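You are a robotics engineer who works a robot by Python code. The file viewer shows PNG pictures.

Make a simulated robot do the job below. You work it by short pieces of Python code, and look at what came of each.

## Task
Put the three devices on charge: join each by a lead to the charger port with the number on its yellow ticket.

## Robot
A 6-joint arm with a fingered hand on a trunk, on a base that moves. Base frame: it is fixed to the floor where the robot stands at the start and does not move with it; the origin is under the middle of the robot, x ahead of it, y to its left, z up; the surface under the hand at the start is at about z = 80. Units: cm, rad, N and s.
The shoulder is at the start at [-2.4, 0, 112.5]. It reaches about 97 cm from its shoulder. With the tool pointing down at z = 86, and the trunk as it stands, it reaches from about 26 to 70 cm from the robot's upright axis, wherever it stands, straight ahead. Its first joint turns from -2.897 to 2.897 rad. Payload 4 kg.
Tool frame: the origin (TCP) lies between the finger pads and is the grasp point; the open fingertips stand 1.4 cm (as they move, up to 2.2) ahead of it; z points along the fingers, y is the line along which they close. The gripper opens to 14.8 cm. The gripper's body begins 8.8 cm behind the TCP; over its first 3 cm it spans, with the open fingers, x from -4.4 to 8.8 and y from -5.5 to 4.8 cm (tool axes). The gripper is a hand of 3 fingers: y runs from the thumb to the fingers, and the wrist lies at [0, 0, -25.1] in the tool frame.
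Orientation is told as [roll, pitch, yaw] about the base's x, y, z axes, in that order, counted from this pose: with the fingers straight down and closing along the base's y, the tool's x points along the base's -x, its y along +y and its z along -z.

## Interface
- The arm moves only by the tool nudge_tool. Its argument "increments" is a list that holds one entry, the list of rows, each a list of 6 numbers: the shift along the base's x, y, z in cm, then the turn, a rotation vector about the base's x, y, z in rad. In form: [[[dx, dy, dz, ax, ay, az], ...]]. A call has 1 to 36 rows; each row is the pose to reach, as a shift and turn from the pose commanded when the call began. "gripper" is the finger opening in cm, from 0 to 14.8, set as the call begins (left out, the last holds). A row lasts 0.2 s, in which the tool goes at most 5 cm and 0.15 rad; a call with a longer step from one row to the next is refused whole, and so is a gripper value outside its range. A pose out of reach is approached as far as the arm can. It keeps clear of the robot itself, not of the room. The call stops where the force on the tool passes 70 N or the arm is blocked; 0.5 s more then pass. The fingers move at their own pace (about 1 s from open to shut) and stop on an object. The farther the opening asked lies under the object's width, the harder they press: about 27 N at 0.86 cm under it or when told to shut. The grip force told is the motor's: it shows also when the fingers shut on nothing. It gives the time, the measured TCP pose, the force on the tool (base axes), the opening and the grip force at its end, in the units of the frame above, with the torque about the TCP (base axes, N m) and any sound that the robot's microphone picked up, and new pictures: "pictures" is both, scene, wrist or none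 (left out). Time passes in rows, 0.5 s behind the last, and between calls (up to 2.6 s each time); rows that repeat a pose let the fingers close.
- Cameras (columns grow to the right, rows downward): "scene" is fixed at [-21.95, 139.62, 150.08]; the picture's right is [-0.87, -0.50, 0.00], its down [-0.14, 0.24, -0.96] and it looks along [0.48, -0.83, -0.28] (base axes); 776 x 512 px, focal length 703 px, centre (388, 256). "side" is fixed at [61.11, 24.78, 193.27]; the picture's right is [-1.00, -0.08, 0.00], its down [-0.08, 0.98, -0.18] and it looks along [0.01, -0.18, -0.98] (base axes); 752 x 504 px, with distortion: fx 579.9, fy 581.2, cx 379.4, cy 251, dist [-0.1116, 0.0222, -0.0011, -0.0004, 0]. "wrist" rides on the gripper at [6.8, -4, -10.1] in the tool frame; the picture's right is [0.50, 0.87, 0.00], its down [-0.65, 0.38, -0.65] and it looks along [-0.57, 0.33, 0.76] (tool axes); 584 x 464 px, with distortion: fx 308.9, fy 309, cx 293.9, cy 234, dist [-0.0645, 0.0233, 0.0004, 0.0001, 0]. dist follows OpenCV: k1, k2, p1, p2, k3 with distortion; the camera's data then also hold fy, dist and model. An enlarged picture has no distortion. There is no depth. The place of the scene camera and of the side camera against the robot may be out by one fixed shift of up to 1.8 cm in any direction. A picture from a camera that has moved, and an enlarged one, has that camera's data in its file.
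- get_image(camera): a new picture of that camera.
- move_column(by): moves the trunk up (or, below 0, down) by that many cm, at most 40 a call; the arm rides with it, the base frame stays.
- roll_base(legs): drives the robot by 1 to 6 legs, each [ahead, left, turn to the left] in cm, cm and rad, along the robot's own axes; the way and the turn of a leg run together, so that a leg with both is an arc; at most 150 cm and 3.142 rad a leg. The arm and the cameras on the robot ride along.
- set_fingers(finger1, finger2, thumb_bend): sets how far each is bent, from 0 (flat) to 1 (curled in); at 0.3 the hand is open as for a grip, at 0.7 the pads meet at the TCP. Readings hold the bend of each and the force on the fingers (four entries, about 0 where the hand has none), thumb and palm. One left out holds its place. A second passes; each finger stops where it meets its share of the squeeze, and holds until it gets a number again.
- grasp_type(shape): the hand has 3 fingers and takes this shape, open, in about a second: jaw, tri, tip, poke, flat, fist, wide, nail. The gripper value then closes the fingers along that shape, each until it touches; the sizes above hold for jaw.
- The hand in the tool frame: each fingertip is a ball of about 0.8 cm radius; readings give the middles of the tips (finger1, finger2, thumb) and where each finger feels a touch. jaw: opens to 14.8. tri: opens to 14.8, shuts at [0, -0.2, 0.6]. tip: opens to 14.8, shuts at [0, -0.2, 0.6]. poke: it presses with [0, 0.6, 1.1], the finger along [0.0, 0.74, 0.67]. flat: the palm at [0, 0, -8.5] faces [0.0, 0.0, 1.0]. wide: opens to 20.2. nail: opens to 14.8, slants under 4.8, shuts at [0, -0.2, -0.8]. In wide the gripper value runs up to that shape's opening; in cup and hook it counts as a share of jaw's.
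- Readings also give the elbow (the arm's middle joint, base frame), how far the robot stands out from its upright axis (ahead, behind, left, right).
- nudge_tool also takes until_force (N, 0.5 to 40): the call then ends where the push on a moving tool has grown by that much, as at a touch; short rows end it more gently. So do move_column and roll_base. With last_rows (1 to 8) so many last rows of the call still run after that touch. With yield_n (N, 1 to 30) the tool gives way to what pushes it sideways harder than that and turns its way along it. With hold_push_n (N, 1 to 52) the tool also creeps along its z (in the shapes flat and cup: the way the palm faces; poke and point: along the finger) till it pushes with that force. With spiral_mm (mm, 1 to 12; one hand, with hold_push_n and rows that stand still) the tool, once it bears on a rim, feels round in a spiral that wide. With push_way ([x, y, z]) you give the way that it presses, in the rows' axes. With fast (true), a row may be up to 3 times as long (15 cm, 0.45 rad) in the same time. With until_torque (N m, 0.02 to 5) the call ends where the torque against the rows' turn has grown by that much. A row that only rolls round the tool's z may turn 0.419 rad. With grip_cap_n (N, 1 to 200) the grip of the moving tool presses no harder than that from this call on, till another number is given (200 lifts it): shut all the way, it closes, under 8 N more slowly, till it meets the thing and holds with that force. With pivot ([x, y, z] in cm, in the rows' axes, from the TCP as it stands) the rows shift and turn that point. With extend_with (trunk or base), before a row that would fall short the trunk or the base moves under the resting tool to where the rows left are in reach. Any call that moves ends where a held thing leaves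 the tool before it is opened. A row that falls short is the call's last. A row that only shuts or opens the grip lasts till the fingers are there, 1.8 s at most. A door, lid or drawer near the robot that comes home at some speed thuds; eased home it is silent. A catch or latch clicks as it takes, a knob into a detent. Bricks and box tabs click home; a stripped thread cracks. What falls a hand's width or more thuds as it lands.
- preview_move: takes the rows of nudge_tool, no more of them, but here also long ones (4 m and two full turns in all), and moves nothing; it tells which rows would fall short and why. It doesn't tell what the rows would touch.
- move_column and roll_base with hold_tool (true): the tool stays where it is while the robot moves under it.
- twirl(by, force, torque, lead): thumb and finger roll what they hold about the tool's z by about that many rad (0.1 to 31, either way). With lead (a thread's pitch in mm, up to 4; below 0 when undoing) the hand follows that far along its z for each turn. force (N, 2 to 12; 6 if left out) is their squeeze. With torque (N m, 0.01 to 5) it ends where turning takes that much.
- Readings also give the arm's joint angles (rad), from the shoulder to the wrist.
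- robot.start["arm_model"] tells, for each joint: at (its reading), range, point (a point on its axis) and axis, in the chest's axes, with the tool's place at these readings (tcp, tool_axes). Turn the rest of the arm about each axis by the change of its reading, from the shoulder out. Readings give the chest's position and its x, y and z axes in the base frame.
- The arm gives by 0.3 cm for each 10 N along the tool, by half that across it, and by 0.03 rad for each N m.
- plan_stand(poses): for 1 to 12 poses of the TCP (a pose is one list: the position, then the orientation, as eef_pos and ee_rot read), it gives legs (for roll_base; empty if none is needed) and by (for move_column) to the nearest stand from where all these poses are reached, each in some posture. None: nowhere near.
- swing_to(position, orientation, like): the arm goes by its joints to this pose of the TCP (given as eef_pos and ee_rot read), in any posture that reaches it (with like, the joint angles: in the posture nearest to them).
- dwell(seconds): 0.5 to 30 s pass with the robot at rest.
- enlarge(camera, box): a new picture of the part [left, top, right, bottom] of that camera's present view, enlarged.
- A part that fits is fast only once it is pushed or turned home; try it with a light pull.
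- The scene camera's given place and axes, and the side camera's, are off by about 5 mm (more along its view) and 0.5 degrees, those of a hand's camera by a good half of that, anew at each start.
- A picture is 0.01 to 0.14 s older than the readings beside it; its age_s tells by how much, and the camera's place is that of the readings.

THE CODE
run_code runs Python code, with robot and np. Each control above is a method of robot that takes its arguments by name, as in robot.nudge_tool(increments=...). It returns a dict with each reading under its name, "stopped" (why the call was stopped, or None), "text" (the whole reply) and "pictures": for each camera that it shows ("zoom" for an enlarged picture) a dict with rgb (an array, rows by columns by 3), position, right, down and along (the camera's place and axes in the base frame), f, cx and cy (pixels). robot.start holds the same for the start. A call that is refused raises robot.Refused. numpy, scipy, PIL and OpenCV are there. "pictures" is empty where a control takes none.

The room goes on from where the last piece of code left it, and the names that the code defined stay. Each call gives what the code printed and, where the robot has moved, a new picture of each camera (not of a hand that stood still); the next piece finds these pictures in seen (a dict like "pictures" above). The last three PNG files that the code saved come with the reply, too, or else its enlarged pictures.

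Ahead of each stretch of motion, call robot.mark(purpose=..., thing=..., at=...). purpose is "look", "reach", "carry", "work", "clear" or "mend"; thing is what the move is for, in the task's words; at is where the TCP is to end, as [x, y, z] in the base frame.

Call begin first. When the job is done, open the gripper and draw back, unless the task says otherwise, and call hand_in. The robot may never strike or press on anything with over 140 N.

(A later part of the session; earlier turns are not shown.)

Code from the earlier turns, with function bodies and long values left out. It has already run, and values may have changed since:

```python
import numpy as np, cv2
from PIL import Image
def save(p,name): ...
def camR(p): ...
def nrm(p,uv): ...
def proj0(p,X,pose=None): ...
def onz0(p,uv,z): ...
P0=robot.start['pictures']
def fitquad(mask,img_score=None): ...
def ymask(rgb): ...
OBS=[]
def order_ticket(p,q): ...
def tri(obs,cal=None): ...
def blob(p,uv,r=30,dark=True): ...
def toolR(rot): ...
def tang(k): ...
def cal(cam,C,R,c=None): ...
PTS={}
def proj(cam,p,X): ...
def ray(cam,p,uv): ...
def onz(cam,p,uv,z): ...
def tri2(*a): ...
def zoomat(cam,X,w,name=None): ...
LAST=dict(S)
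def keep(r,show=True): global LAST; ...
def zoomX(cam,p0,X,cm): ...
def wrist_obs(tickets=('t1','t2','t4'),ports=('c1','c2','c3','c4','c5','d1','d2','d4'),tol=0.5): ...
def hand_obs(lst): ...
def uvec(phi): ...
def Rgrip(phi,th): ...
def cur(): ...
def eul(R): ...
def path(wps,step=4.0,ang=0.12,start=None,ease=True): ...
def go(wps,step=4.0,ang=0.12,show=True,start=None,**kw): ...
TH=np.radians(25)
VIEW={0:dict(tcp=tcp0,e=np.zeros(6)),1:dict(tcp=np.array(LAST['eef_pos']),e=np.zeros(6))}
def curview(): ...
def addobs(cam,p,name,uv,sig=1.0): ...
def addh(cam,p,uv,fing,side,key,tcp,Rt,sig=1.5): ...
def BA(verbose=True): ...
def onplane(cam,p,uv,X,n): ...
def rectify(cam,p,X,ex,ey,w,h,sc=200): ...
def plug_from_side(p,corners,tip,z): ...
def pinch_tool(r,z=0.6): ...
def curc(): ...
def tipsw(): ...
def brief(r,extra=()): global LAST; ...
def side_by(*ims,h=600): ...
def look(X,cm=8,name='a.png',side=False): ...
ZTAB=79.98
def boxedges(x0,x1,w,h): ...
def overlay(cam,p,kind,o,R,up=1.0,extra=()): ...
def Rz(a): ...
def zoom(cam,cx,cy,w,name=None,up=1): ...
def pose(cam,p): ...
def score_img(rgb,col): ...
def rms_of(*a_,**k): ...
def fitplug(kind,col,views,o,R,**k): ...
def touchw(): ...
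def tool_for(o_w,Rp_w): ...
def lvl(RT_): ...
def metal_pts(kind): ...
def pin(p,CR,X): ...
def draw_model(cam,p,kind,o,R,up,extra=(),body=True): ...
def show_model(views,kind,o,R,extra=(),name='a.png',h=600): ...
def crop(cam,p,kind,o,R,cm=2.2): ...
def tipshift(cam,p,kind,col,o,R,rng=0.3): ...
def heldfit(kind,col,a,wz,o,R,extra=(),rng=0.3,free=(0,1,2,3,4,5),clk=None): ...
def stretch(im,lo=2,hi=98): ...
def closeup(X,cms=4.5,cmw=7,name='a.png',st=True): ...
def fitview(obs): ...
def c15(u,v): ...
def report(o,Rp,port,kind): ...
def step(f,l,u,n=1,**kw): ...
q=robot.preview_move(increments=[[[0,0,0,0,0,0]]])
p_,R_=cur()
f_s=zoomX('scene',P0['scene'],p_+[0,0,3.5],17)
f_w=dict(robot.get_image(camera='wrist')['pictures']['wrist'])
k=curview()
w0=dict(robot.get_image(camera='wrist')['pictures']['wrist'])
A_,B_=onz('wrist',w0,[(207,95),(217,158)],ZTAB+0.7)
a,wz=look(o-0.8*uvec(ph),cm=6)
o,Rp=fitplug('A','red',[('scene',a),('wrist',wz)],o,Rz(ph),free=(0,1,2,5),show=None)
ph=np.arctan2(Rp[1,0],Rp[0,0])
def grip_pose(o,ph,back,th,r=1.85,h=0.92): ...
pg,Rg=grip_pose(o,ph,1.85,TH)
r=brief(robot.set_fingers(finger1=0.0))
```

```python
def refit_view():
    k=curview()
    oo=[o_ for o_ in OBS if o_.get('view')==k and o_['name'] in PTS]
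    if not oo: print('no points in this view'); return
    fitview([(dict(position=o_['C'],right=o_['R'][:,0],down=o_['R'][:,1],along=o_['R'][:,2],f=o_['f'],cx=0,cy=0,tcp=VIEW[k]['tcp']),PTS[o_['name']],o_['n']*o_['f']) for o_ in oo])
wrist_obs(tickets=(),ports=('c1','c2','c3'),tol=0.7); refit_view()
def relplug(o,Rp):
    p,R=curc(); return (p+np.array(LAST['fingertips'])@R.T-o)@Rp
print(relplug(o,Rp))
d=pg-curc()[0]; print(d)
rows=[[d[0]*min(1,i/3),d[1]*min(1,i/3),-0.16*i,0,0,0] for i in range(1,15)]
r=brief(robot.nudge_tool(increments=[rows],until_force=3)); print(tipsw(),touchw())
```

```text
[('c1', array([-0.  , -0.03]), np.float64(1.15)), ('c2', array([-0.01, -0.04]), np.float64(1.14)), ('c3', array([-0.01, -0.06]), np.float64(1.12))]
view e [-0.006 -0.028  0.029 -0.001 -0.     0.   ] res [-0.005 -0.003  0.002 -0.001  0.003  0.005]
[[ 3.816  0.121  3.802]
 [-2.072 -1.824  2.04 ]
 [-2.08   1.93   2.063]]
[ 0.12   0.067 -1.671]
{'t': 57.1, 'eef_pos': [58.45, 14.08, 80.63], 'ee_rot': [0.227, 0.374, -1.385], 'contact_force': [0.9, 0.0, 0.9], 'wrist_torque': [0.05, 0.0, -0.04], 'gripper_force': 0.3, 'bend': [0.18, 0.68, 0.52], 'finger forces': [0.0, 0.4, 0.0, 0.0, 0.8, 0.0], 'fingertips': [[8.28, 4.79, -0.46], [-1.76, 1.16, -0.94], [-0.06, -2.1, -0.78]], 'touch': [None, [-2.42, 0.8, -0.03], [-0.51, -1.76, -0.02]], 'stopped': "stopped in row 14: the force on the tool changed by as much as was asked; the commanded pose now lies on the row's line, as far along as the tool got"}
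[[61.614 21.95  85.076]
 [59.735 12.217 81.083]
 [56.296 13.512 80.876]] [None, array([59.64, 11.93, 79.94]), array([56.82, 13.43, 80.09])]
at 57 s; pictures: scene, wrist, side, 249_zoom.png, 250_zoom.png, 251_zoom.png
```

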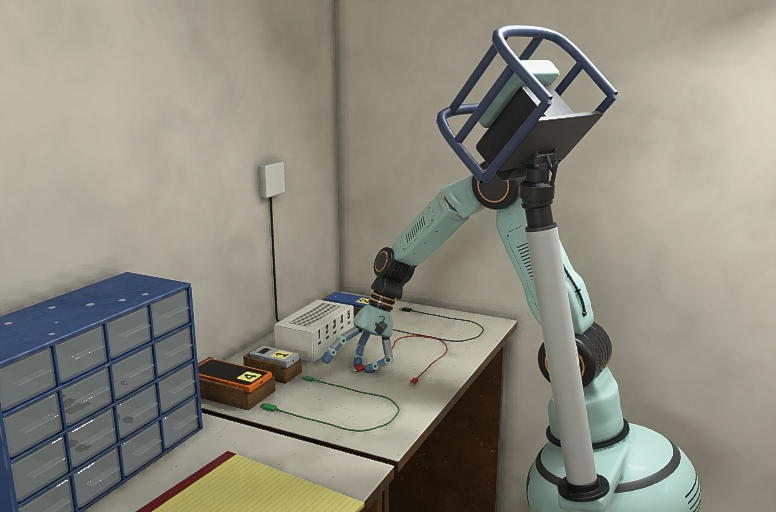

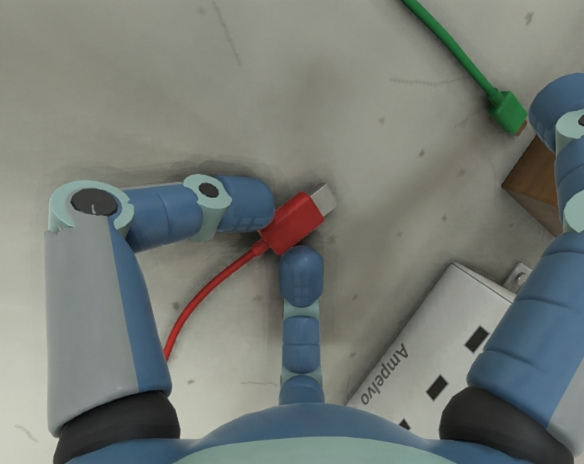

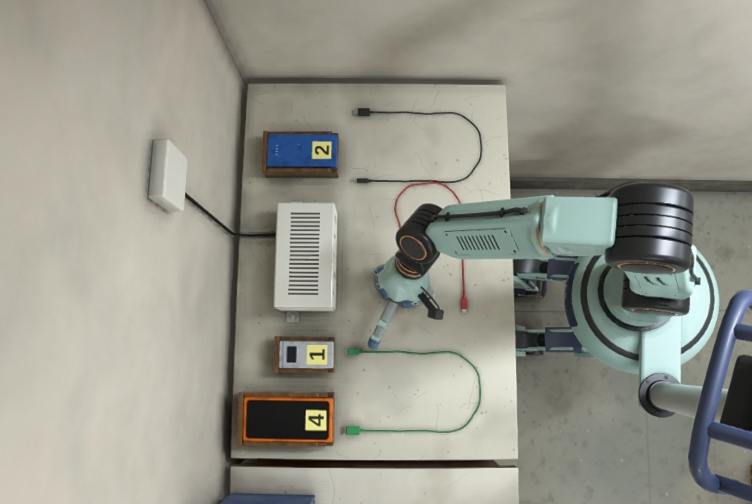

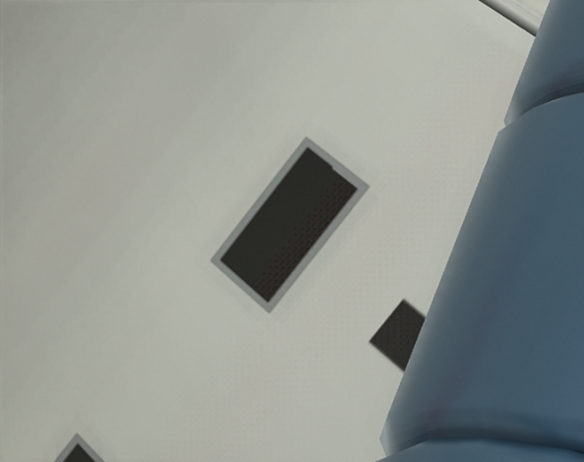

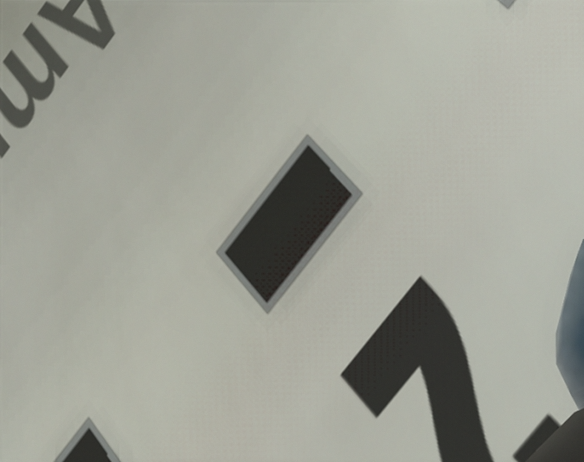

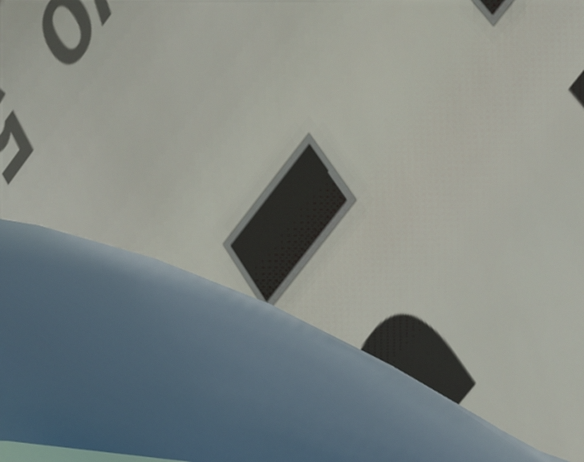

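```python
r=brief(robot.set_fingers(finger1=0.0))
r=brief(robot.nudge_tool(increments=[[[0,0,-0.2,0,0,0]]])); print(relplug(o,Rp),touchw())
r=brief(robot.set_fingers(finger2=0.9,thumb_bend=1.0)); print(relplug(o,Rp),touchw())
a,wz=look(o-1.2*uvec(ph),cm=8)
```

```text
{'t': 58.3, 'eef_pos': [58.46, 14.09, 80.64], 'ee_rot': [0.225, 0.374, -1.385], 'contact_force': [0.8, 0.0, 0.8], 'mean force': [0.28, 0.0, 1.17], 'wrist_torque': [0.01, 0.01, -0.02], 'gripper_force': 0.6, 'bend': [0.03, 0.68, 0.52], 'finger forces': [0.1, 0.1, 0.1, 0.0, 1.3, 0.0], 'fingertips': [[9.63, 5.62, -1.31], [-1.76, 1.16, -0.94], [-0.06, -2.1, -0.78]], 'touch': [None, None, [-0.43, -1.91, 0.02]]}
{'t': 58.9, 'eef_pos': [58.41, 14.13, 80.59], 'ee_rot': [0.227, 0.372, -1.385], 'contact_force': [1.0, -1.4, 4.8], 'wrist_torque': [-0.06, 0.01, 0.02], 'gripper_force': 2.4, 'bend': [0.01, 0.68, 0.52], 'finger forces': [0.0, 2.2, 0.0, 0.0, 2.9, 0.0], 'fingertips': [[9.77, 5.63, -1.42], [-1.76, 1.16, -0.94], [-0.02, -2.02, -0.99]], 'touch': [None, [-2.29, 0.84, -0.16], [-0.48, -1.87, -0.12]]}
[[ 9.052  0.038  6.166]
 [-1.838 -1.861  0.603]
 [-1.937  1.763  0.614]] [None, array([59.6 , 12.05, 80.08]), array([56.65, 13.46, 80.13])]
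{'t': 59.9, 'eef_pos': [58.22, 14.09, 80.7], 'ee_rot': [0.224, 0.373, -1.385], 'contact_force': [-3.2, -0.7, 8.4], 'mean force': [-1.79, -0.9, 6.3], 'wrist_torque': [-0.01, 0.07, -0.03], 'gripper_force': 6.3, 'bend': [0.01, 0.7, 0.57], 'finger forces': [0.0, 2.9, 0.0, 0.1, 9.1, 0.0], 'fingertips': [[9.77, 5.63, -1.42], [-1.46, 0.88, -0.7], [-0.02, -1.59, -0.66]], 'touch': [None, [-1.32, 0.32, -0.39], [-0.43, -1.26, -0.02]]}
[[ 8.948  0.192  6.27 ]
 [-1.735 -1.309  0.541]
 [-1.712  1.55   0.519]] [None, array([58.7 , 12.76, 80.64]), array([57.06, 13.56, 80.3 ])]
at 60 s; pictures: scene, wrist, side, a.png
```

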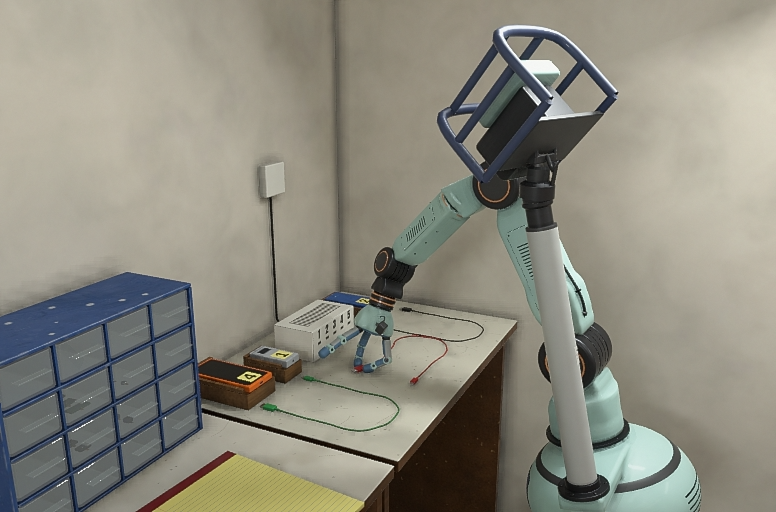

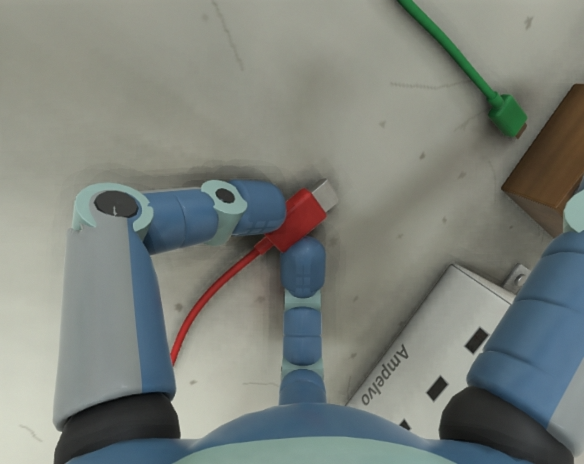

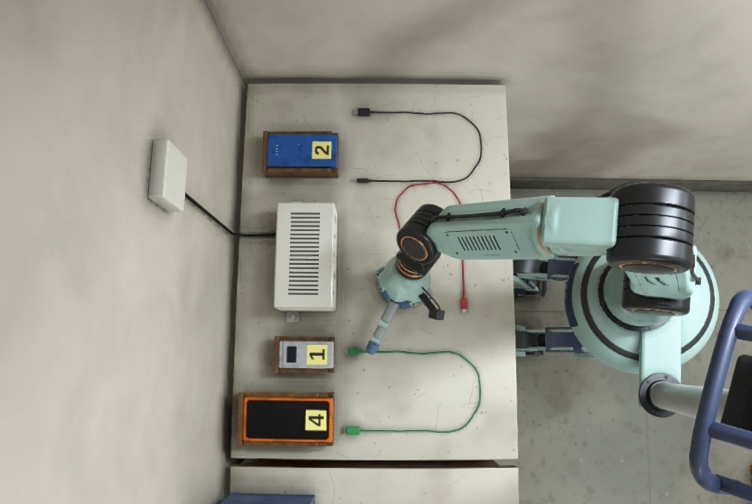

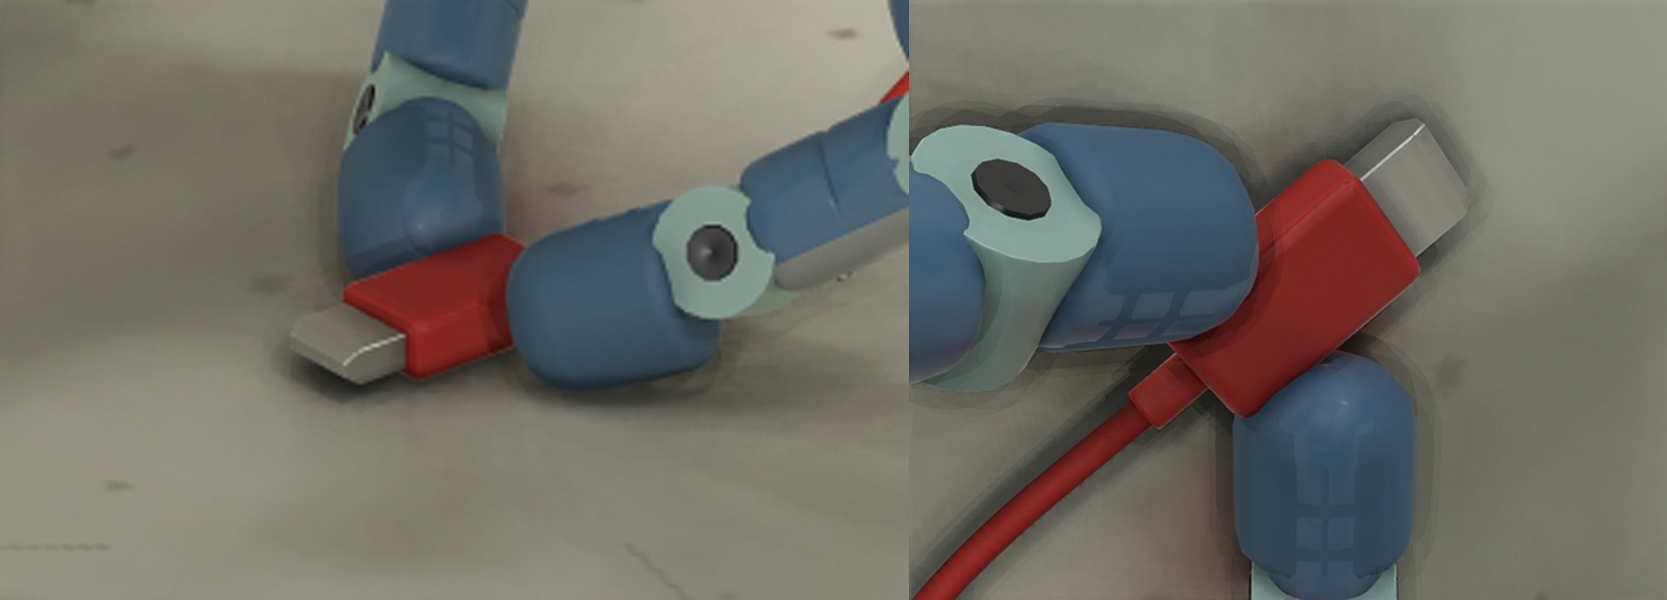

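```python
robot.mark(purpose='carry',thing="red lead's big plug",at=[68.0,9.6,84.3])
r=brief(robot.nudge_tool(increments=[[[0,0,z,0,0,0] for z in (0.15,0.35,0.7,1.3,2.1,3.0,3.8,4.3,4.5)]])); print(tipsw(),touchw())
o2=o+[0,0,np.array(LAST['eef_pos'])[2]-80.65]
a,wz=look(o2-1.0*uvec(ph),cm=7)
wrist_obs(tickets=(),ports=('c1','c2','c3'),tol=0.7); refit_view()
o2,R2=fitplug('A','red',[('scene',a),('wrist',wz)],o2,Rp,show=None); show_model([('scene',a),('wrist',wz)],'A',o2,R2)
print(relplug(o2,R2))
```

```text
{'t': 62.1, 'eef_pos': [58.45, 14.08, 84.84], 'ee_rot': [0.226, 0.373, -1.384], 'contact_force': [0.2, 0.5, -0.8], 'wrist_torque': [-0.01, 0.04, 0.0], 'gripper_force': 2.5, 'bend': [0.01, 0.7, 0.59], 'finger forces': [0.1, 2.6, 0.0, 0.0, 2.4, 0.1], 'fingertips': [[9.77, 5.63, -1.42], [-1.31, 0.79, -0.37], [0.0, -1.73, -0.17]], 'touch': [None, [-1.11, 0.25, 0.03], [-0.49, -1.19, -0.06]]}
[[62.018 23.033 90.864]
 [59.388 12.816 84.863]
 [56.741 13.839 84.633]] [None, array([58.89, 13.1 , 84.46]), array([57.37, 13.49, 84.47])]
[('c1', array([-0.05,  0.02]), np.float64(1.17)), ('c2', array([-0.06,  0.03]), np.float64(1.15)), ('c3', array([-0.07,  0.03]), np.float64(1.13))]
view e [ 0.076  0.032 -0.02  -0.     0.     0.001] res [-0.007  0.001  0.003 -0.001  0.006 -0.001]
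plug o [58.57  15.112 84.23 ] roll,pitch(+ = nose down),yaw [-23.3   3.2  70.5] rms [(35, 0.019), (63, 0.022)]
[[ 8.293 -3.415  6.241]
 [-1.868 -1.67  -0.163]
 [-1.774  1.025  0.752]]
at 62 s; pictures: scene, wrist, side, a.png
```

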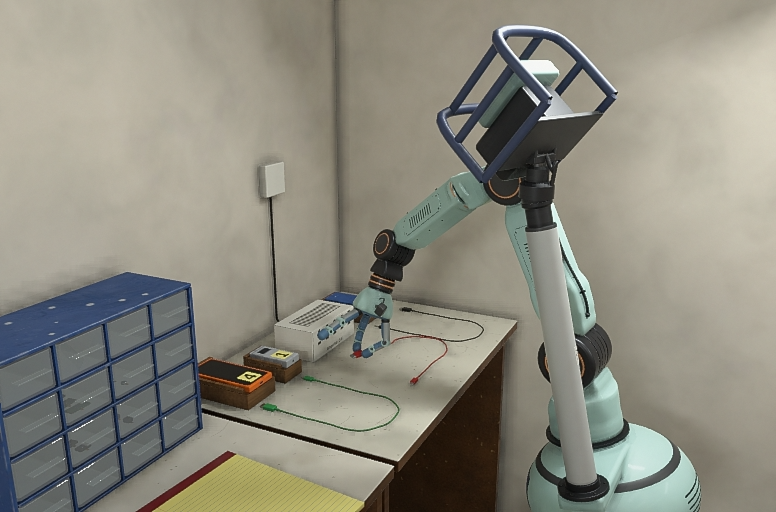

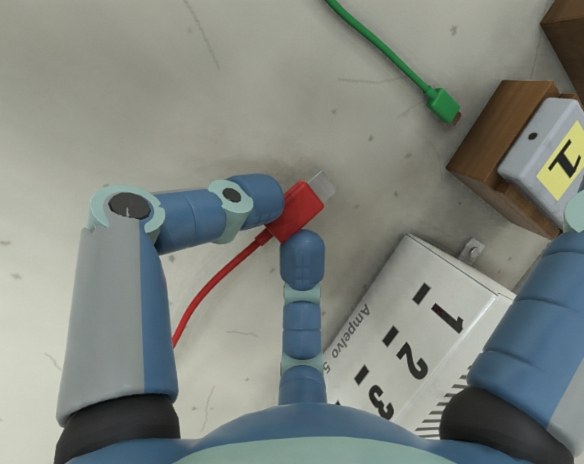

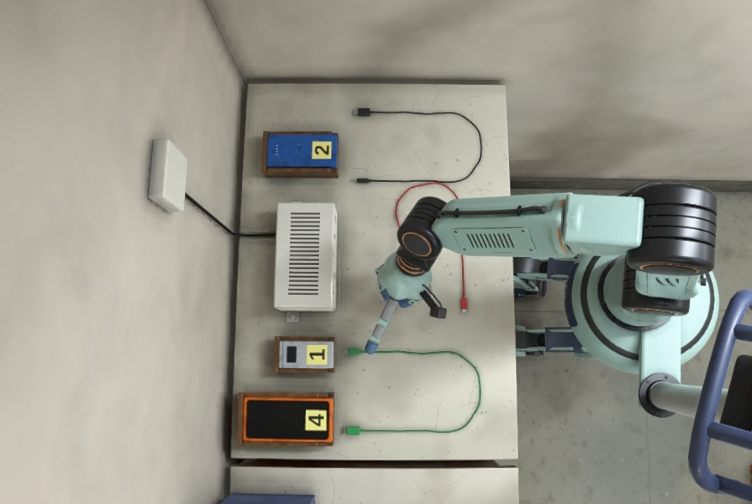

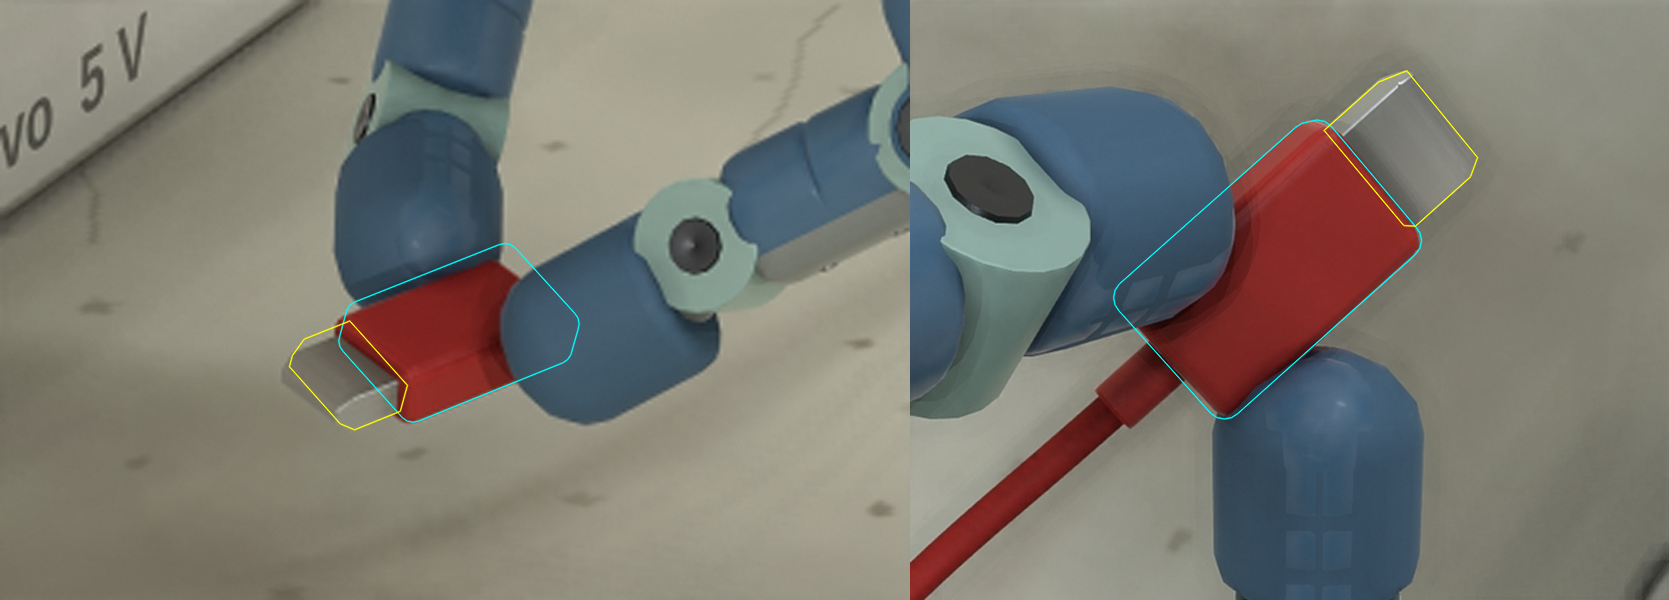

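```python
r=brief(robot.set_fingers(finger2=1.0,thumb_bend=1.0)); print(tipsw(),touchw())
a,wz=look(o2-1.0*uvec(ph)+[0,0,0.4],cm=8)
```

```text
{'t': 63.0, 'eef_pos': [58.46, 14.09, 84.82], 'ee_rot': [0.226, 0.373, -1.384], 'contact_force': [0.0, -0.2, -0.1], 'mean force': [-0.08, 0.24, -0.21], 'wrist_torque': [0.0, 0.0, 0.0], 'gripper_force': 0.0, 'bend': [0.01, 0.7, 0.63], 'finger forces': [0.1, 0.1, 0.1, 0.0, 0.0, 0.0], 'fingertips': [[9.77, 5.63, -1.42], [-1.1, 0.77, -0.05], [-0.08, -1.54, 0.2]]}
[[62.028 23.043 90.844]
 [59.392 13.142 84.625]
 [57.007 13.94  84.288]] []
at 63 s; pictures: scene, wrist, side, a.png
```

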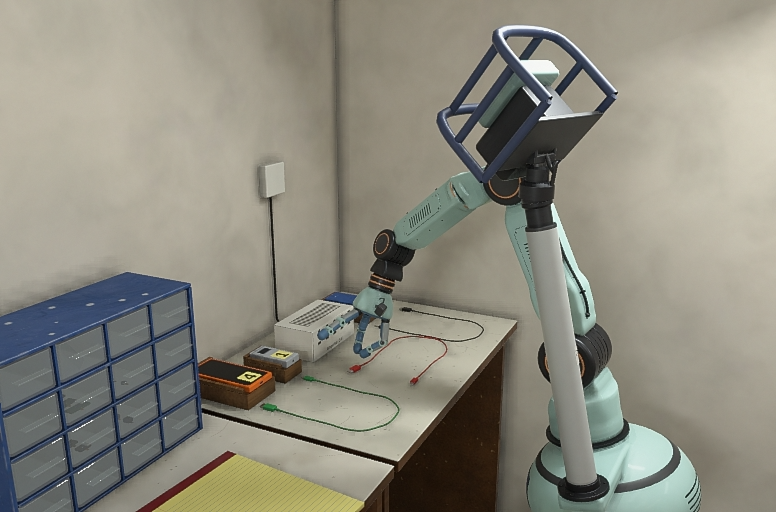

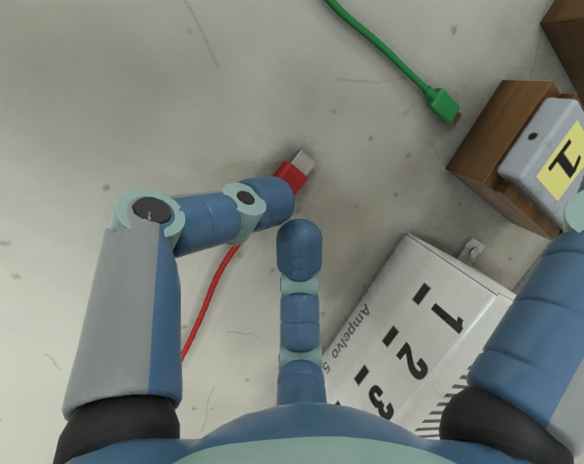

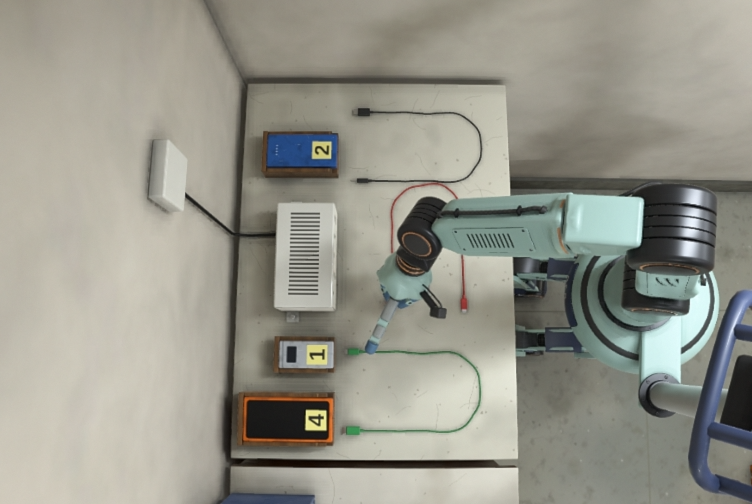

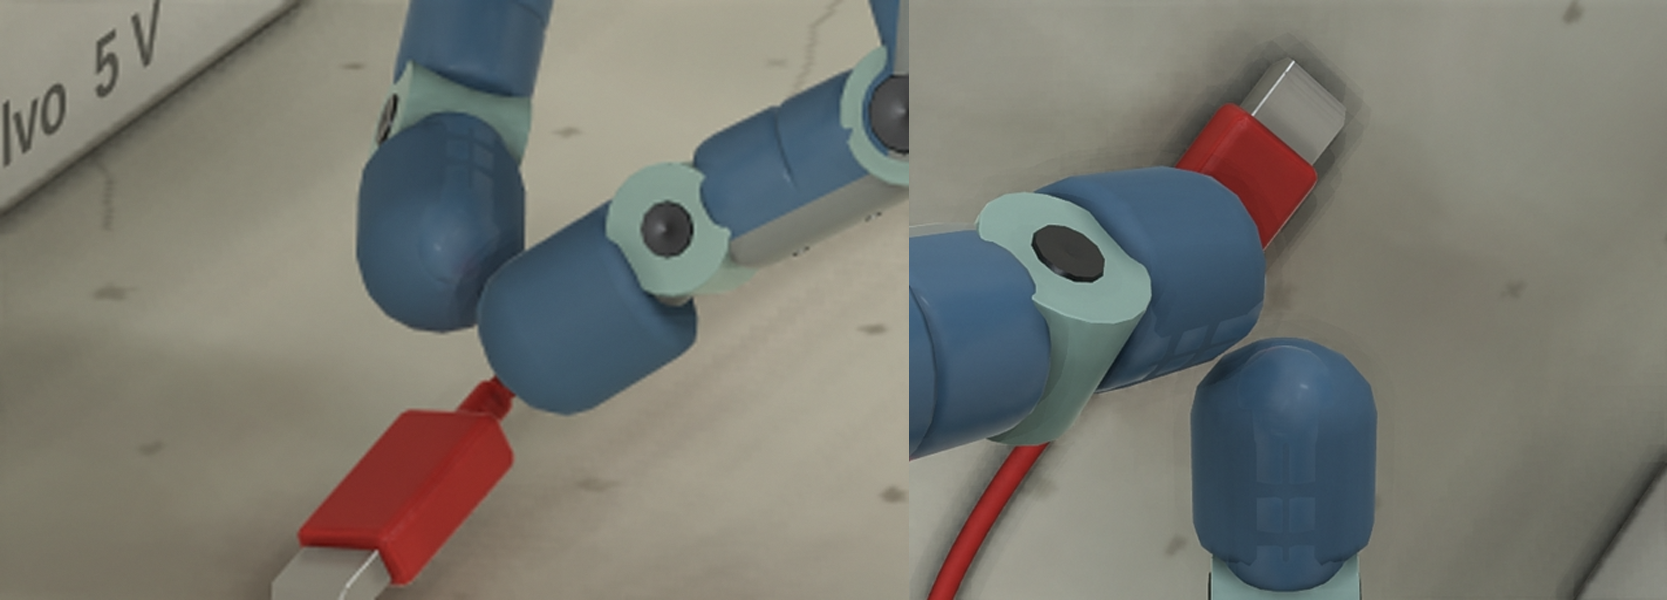

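```python
print(robot.preview_move(increments=[[[0,0,0,0,0,0]]])['text'])
VIEW[curview()]['e']=VIEW[curview()-1]['e'].copy()
w0=dict(robot.get_image(camera='wrist')['pictures']['wrist']); w0['tcp']=np.array(LAST['eef_pos'])
A_,B_=onz('wrist',w0,[(297,168),(281,187)],ZTAB+0.7); ph=np.arctan2(*(A_-B_)[1::-1]); o=np.r_[A_[:2],ZTAB+0.4]
a,wz=look(o-0.8*uvec(ph),cm=7)
o,Rp=fitplug('A','red',[('scene',a),('wrist',wz)],o,Rz(ph),free=(0,1,5),show=None)
o,Rp=fitplug('A','red',[('scene',a),('wrist',wz)],o,Rp,show=None); show_model([('scene',a),('wrist',wz)],'A',o,Rp)
```

```text
every row is in reach
fingertips at the last pose, as now bent (base frame): [[62.0, 23.0, 90.9], [58.9, 13.2, 84.8], [57.3, 13.9, 84.6]]
plug o [59.176 15.518 80.38 ] roll,pitch(+ = nose down),yaw [ 0.   0.  85.7] rms [(93, 0.017), (55, 0.017)]
plug o [59.157 15.559 80.432] roll,pitch(+ = nose down),yaw [-0.3 -0.2 84.8] rms [(93, 0.007), (55, 0.006)]
at 63 s; pictures: scene, wrist, side, a.png
```

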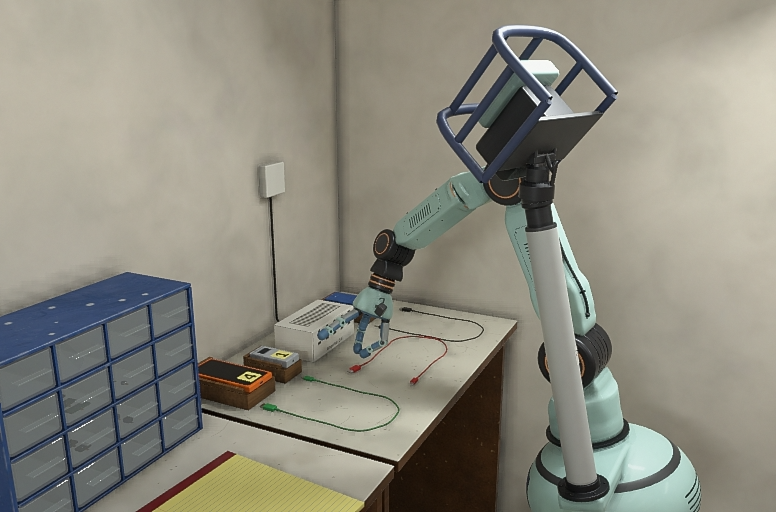

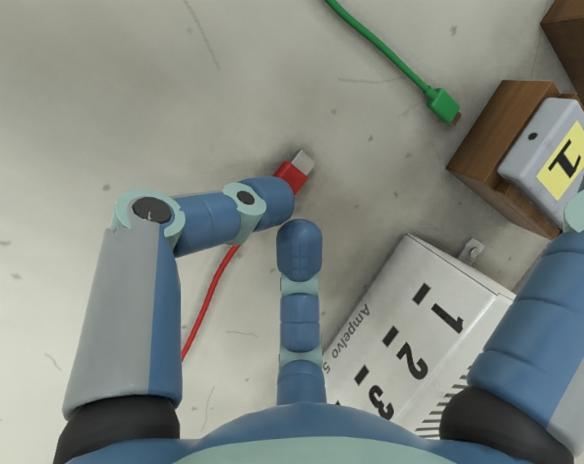

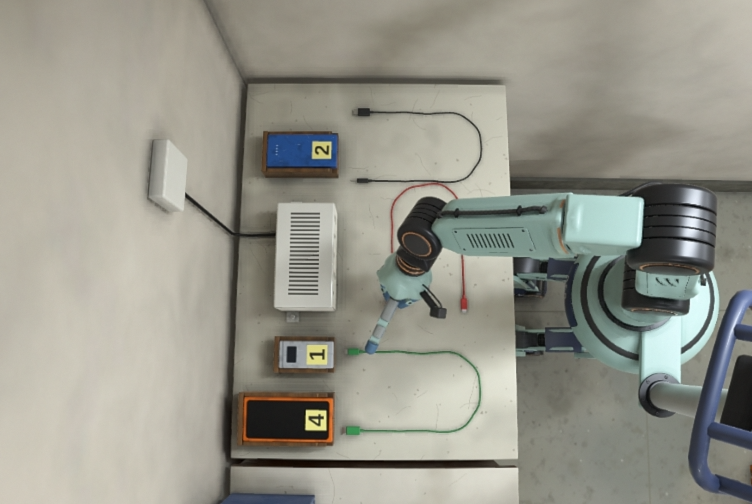

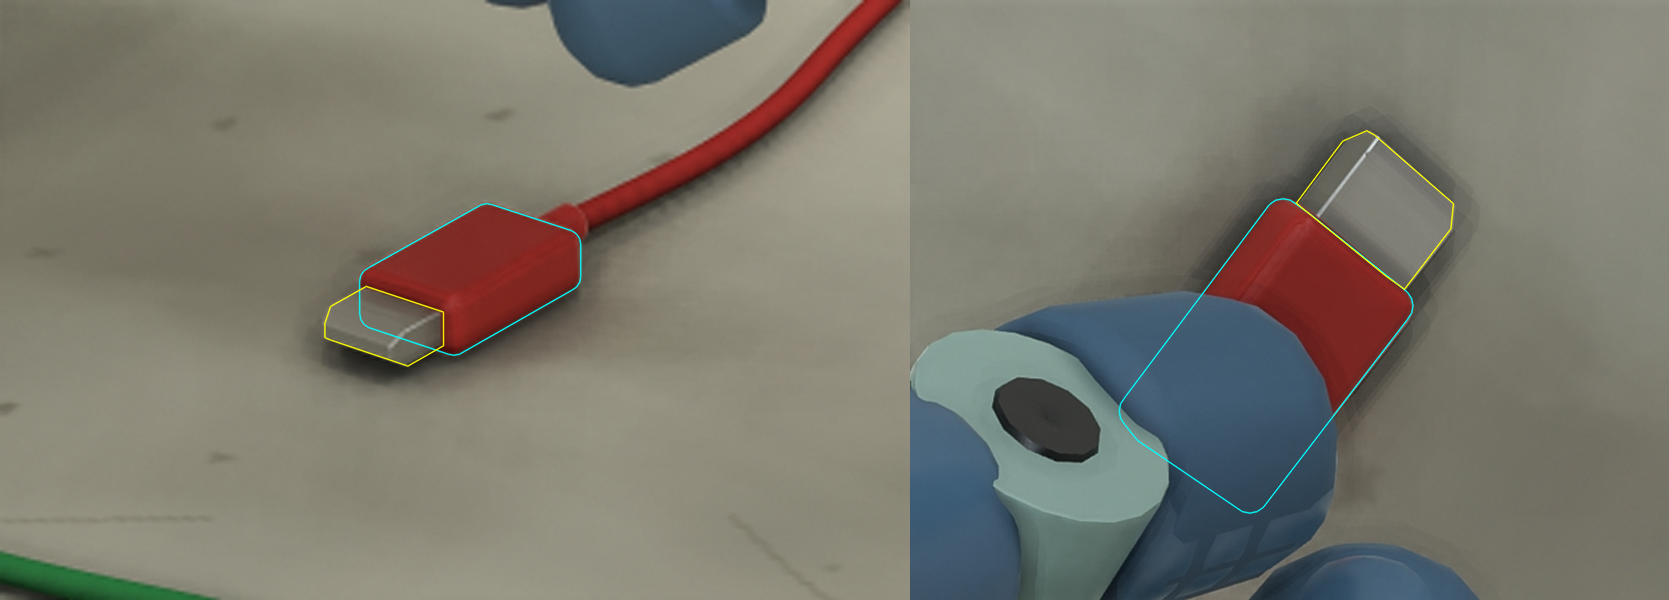

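```python
ph=np.arctan2(Rp[1,0],Rp[0,0])
pg,Rg=grip_pose(o,ph,1.95,TH); print(pg)
robot.mark(purpose='mend',thing="red lead's big plug",at=list(np.round(pg,2)))
p_,R_=curc()
rows=path([(pg+[0,0,2.6],Rg),(pg+[0,0,1.3],Rg)],step=0.45,ang=0.06,start=(p_,R_)); print(len(rows))
r=brief(robot.nudge_tool(increments=[rows],gripper=2.8,grip_cap_n=16))
wrist_obs(tickets=(),ports=('c1','c2','c3'),tol=0.7); refit_view(); print(relplug(o,Rp))
a,wz=look(o-1.2*uvec(ph),cm=9)
```

```text
[59.087 14.797 80.548]
11
{'t': 66.1, 'eef_pos': [59.04, 14.86, 81.87], 'ee_rot': [0.231, 0.381, -1.1], 'contact_force': [-1.5, -0.4, 0.2], 'wrist_torque': [0.02, -0.01, 0.02], 'gripper_force': 0.1, 'bend': [0.71, 0.72, 0.55], 'finger forces': [0.0, 0.0, 0.0, 0.0, 0.1, 0.1], 'fingertips': [[1.55, 0.83, -1.13], [-1.4, 0.72, -1.08], [0.01, -2.23, -0.97]]}
[('c1', array([-0.01,  0.06]), np.float64(1.16)), ('c2', 'no'), ('c3', 'no')]
view e [-0.011  0.045 -0.028 -0.     0.     0.   ] res [ 0.    -0.001]
[[ 0.451  0.095  3.184]
 [-1.897 -1.262  2.017]
 [-2.062  2.     1.835]]
at 66 s; pictures: scene, wrist, side, a.png
```

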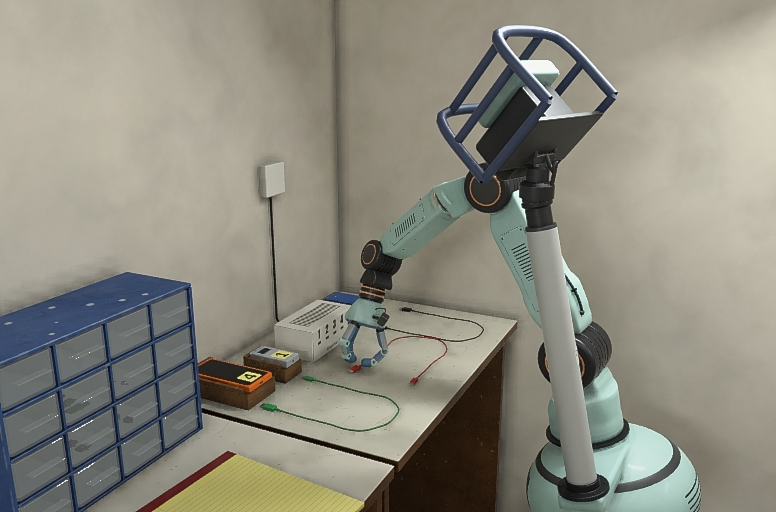

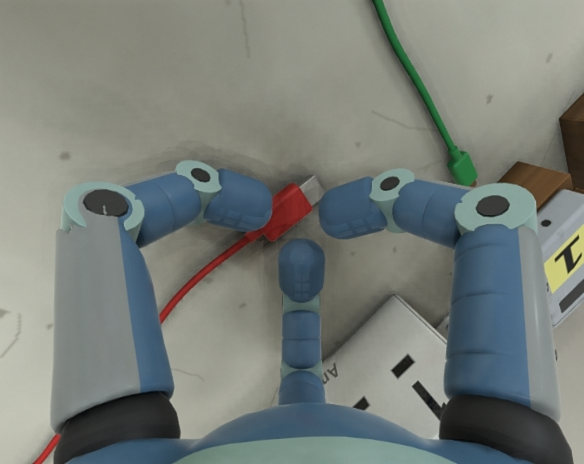

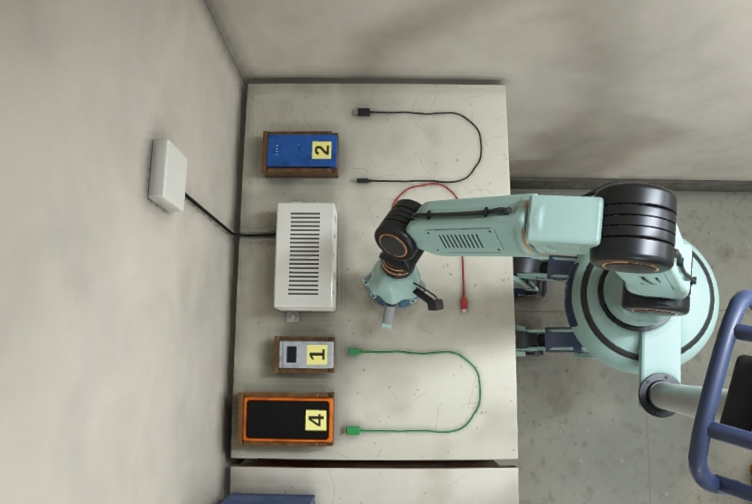

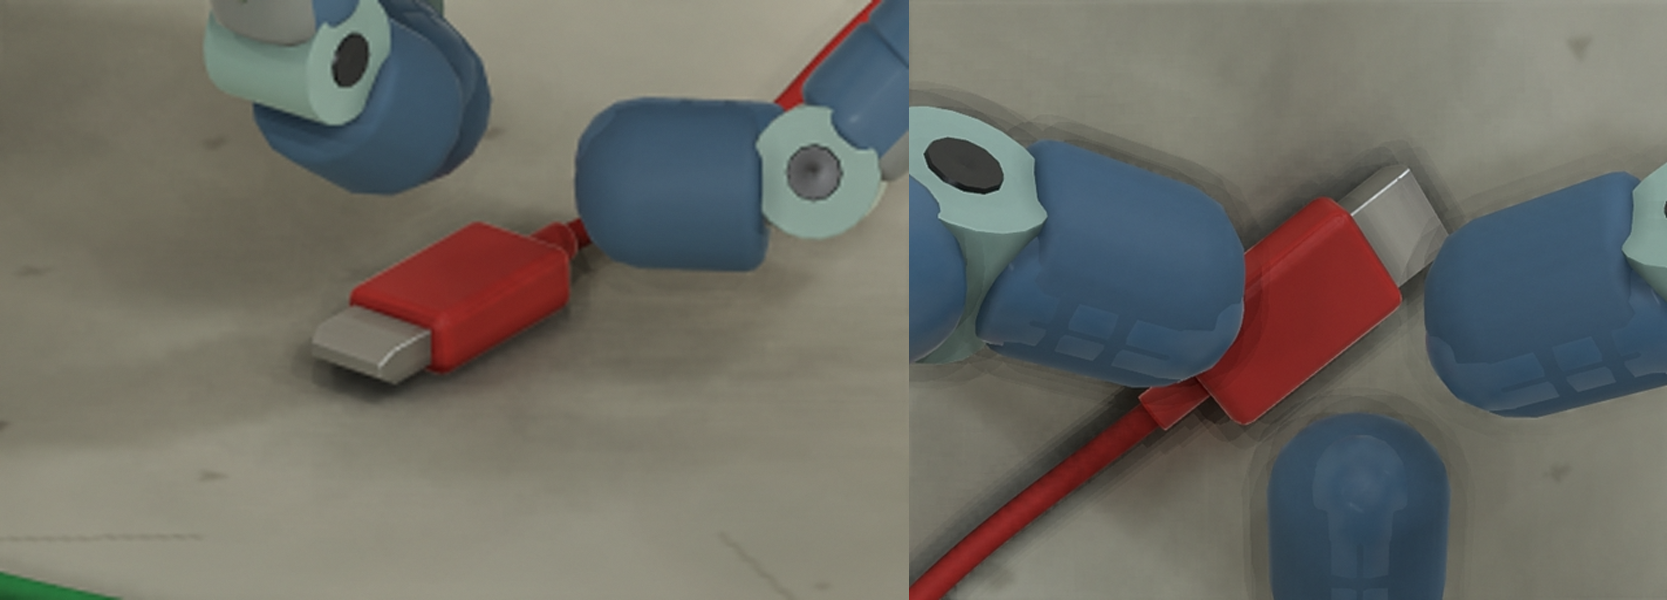

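```python
def tips_now():
    q=robot.preview_move(increments=[[[0,0,0,0,0,0]]]); return np.array(q['fingertips at the last pose, as now bent (base frame)'])
print((tips_now()-o)@Rp)
d=pg-curc()[0]; print(d)
rows=[[d[0]*min(1,i/2),d[1]*min(1,i/2),-z,0,0,0] for i,z in enumerate([0.3,0.6,0.85,1.05,1.2,1.35,1.5,1.65,1.8,1.95],1)]
r=brief(robot.nudge_tool(increments=[rows],until_force=3)); print(relplug(o,Rp),touchw())
T_=relplug(o,Rp)
if r['stopped'] and T_[1:,2].max()<0.75 and abs(T_[1,1]+T_[2,1])<0.6:
    r=brief(robot.nudge_tool(increments=[[[0]*6]*2],gripper=0,hold_push_n=5,push_way=[0,0,-1]),('gripper_width',)); print(relplug(o,Rp),touchw())
a,wz=look(o-1.2*uvec(ph),cm=8)
```

```text
[[ 0.236  0.16   3.168]
 [-2.048 -1.248  2.067]
 [-2.25   2.048  1.887]]
[ 0.058 -0.108 -1.295]
{'t': 68.2, 'eef_pos': [58.99, 14.68, 80.62], 'ee_rot': [0.231, 0.38, -1.098], 'contact_force': [0.0, 0.4, 2.1], 'wrist_torque': [-0.05, 0.01, -0.02], 'gripper_force': 0.1, 'bend': [0.68, 0.68, 0.56], 'finger forces': [0.0, 0.5, 0.1, 0.1, 1.0, 0.0], 'fingertips': [[1.93, 1.13, -0.93], [-1.75, 1.0, -0.77], [-0.02, -2.29, -0.85]], 'touch': [None, [-2.42, 0.9, -0.15], [-0.47, -2.52, -0.09]], 'stopped': "stopped in row 8: the force on the tool changed by as much as was asked; the commanded pose now lies on the row's line, as far along as the tool got"}
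[[ 0.74   0.052  1.983]
 [-2.143 -1.653  0.444]
 [-2.296  2.061  0.482]] [None, array([60.82, 12.95, 80.05]), array([56.9 , 13.33, 79.99])]
{'t': 69.8, 'eef_pos': [59.02, 14.73, 80.61], 'ee_rot': [0.235, 0.381, -1.101], 'contact_force': [0.9, 2.4, 8.6], 'mean force': [0.29, 1.21, 6.3], 'wrist_torque': [0.02, -0.01, -0.03], 'gripper_force': 2.3, 'bend': [0.74, 0.7, 0.57], 'finger forces': [8.4, 0.2, 0.0, 0.0, 0.1, 0.0], 'fingertips': [[0.86, 0.32, -0.89], [-1.49, 0.93, -0.83], [-0.04, -1.78, -0.81]], 'touch': [[0.26, 0.11, -0.09], None, None], 'gripper_width': 1.52}
[[-0.398  0.203  1.373]
 [-1.951 -1.484  0.572]
 [-2.007  1.589  0.525]] [array([59.01, 14.95, 80.81]), None, None]
at 70 s; pictures: scene, wrist, side, a.png
```

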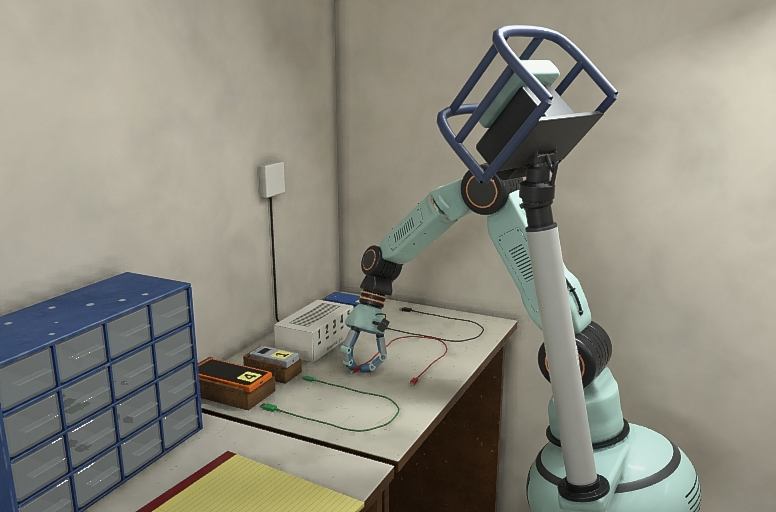

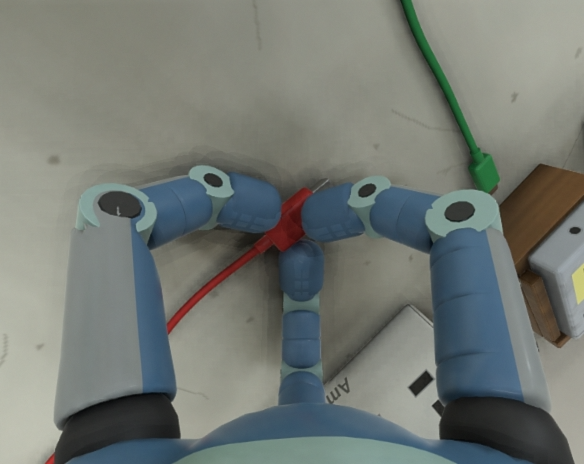

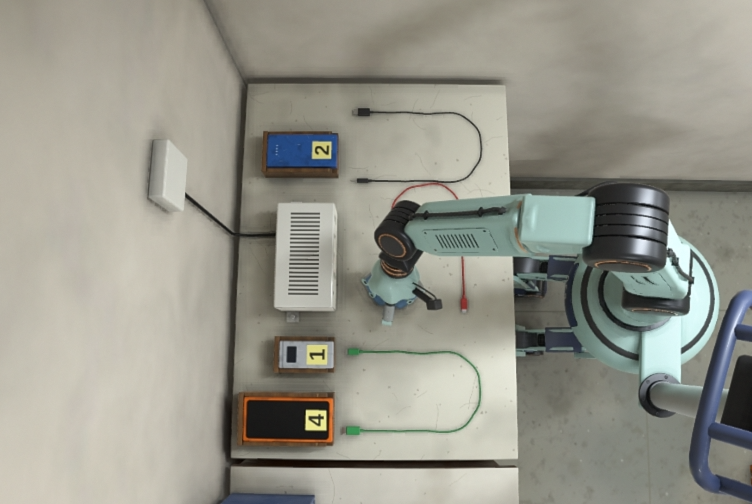

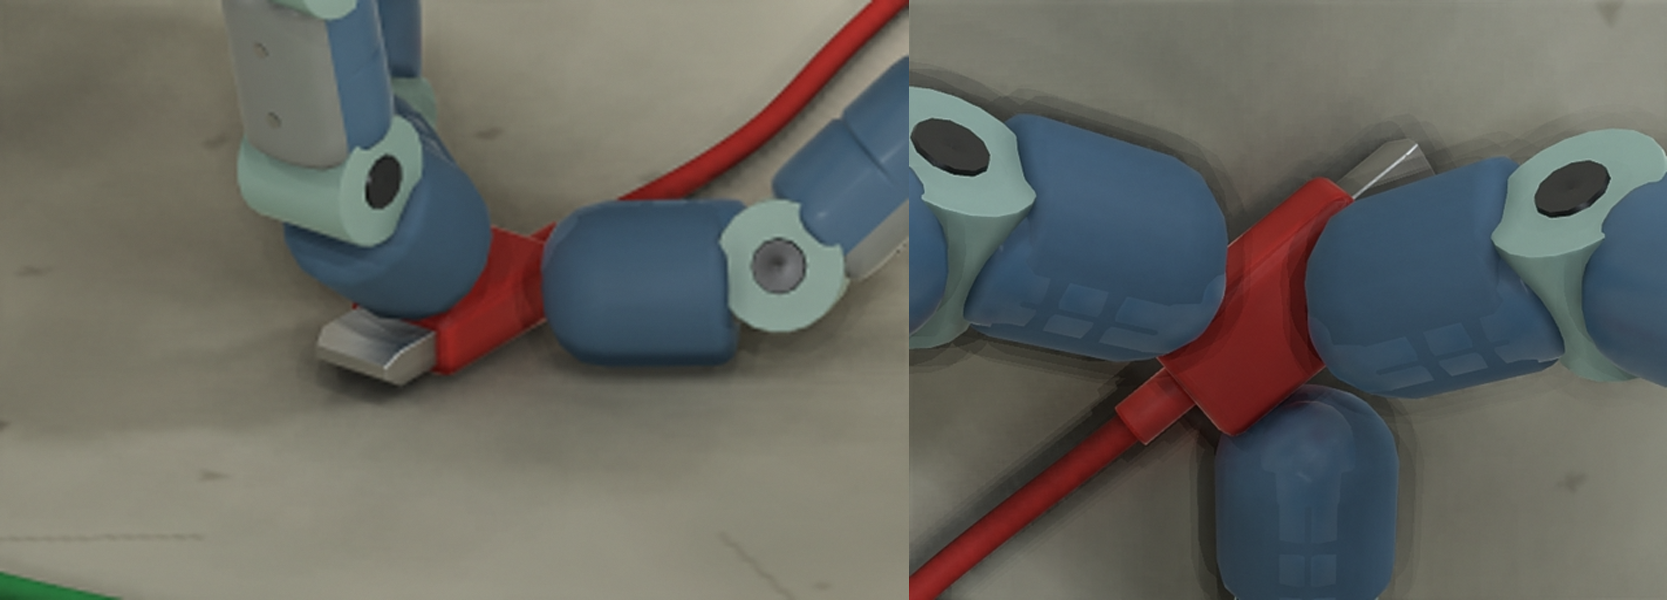

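```python
r=brief(robot.dwell(seconds=0.6),('gripper_width',)); print(relplug(o,Rp),touchw())
```

```text
{'t': 70.3, 'eef_pos': [59.17, 14.54, 80.4], 'ee_rot': [0.232, 0.381, -1.102], 'contact_force': [0.0, -0.9, 2.8], 'mean force': [-0.16, 0.54, 4.75], 'wrist_torque': [-0.02, 0.03, -0.05], 'gripper_force': 15.9, 'bend': [0.82, 0.73, 0.59], 'finger forces': [2.1, 11.7, 0.1, 0.0, 12.3, 0.0], 'fingertips': [[-0.38, -0.3, -1.81], [-0.81, 1.23, -1.04], [0.0, -1.53, -0.98]], 'touch': [[-0.88, 0.04, -1.16], [-0.48, 0.61, -0.39], [-0.36, -1.05, -0.48]], 'gripper_width': 1.03}
[[-2.217 -0.036  1.405]
 [-1.546 -1.578  0.864]
 [-2.112  1.224  0.541]] [array([59.53, 13.33, 81.13]), array([59.91, 14.2 , 80.7 ]), array([58.35, 13.66, 80.48])]
at 70 s; pictures: scene, wrist, side
```

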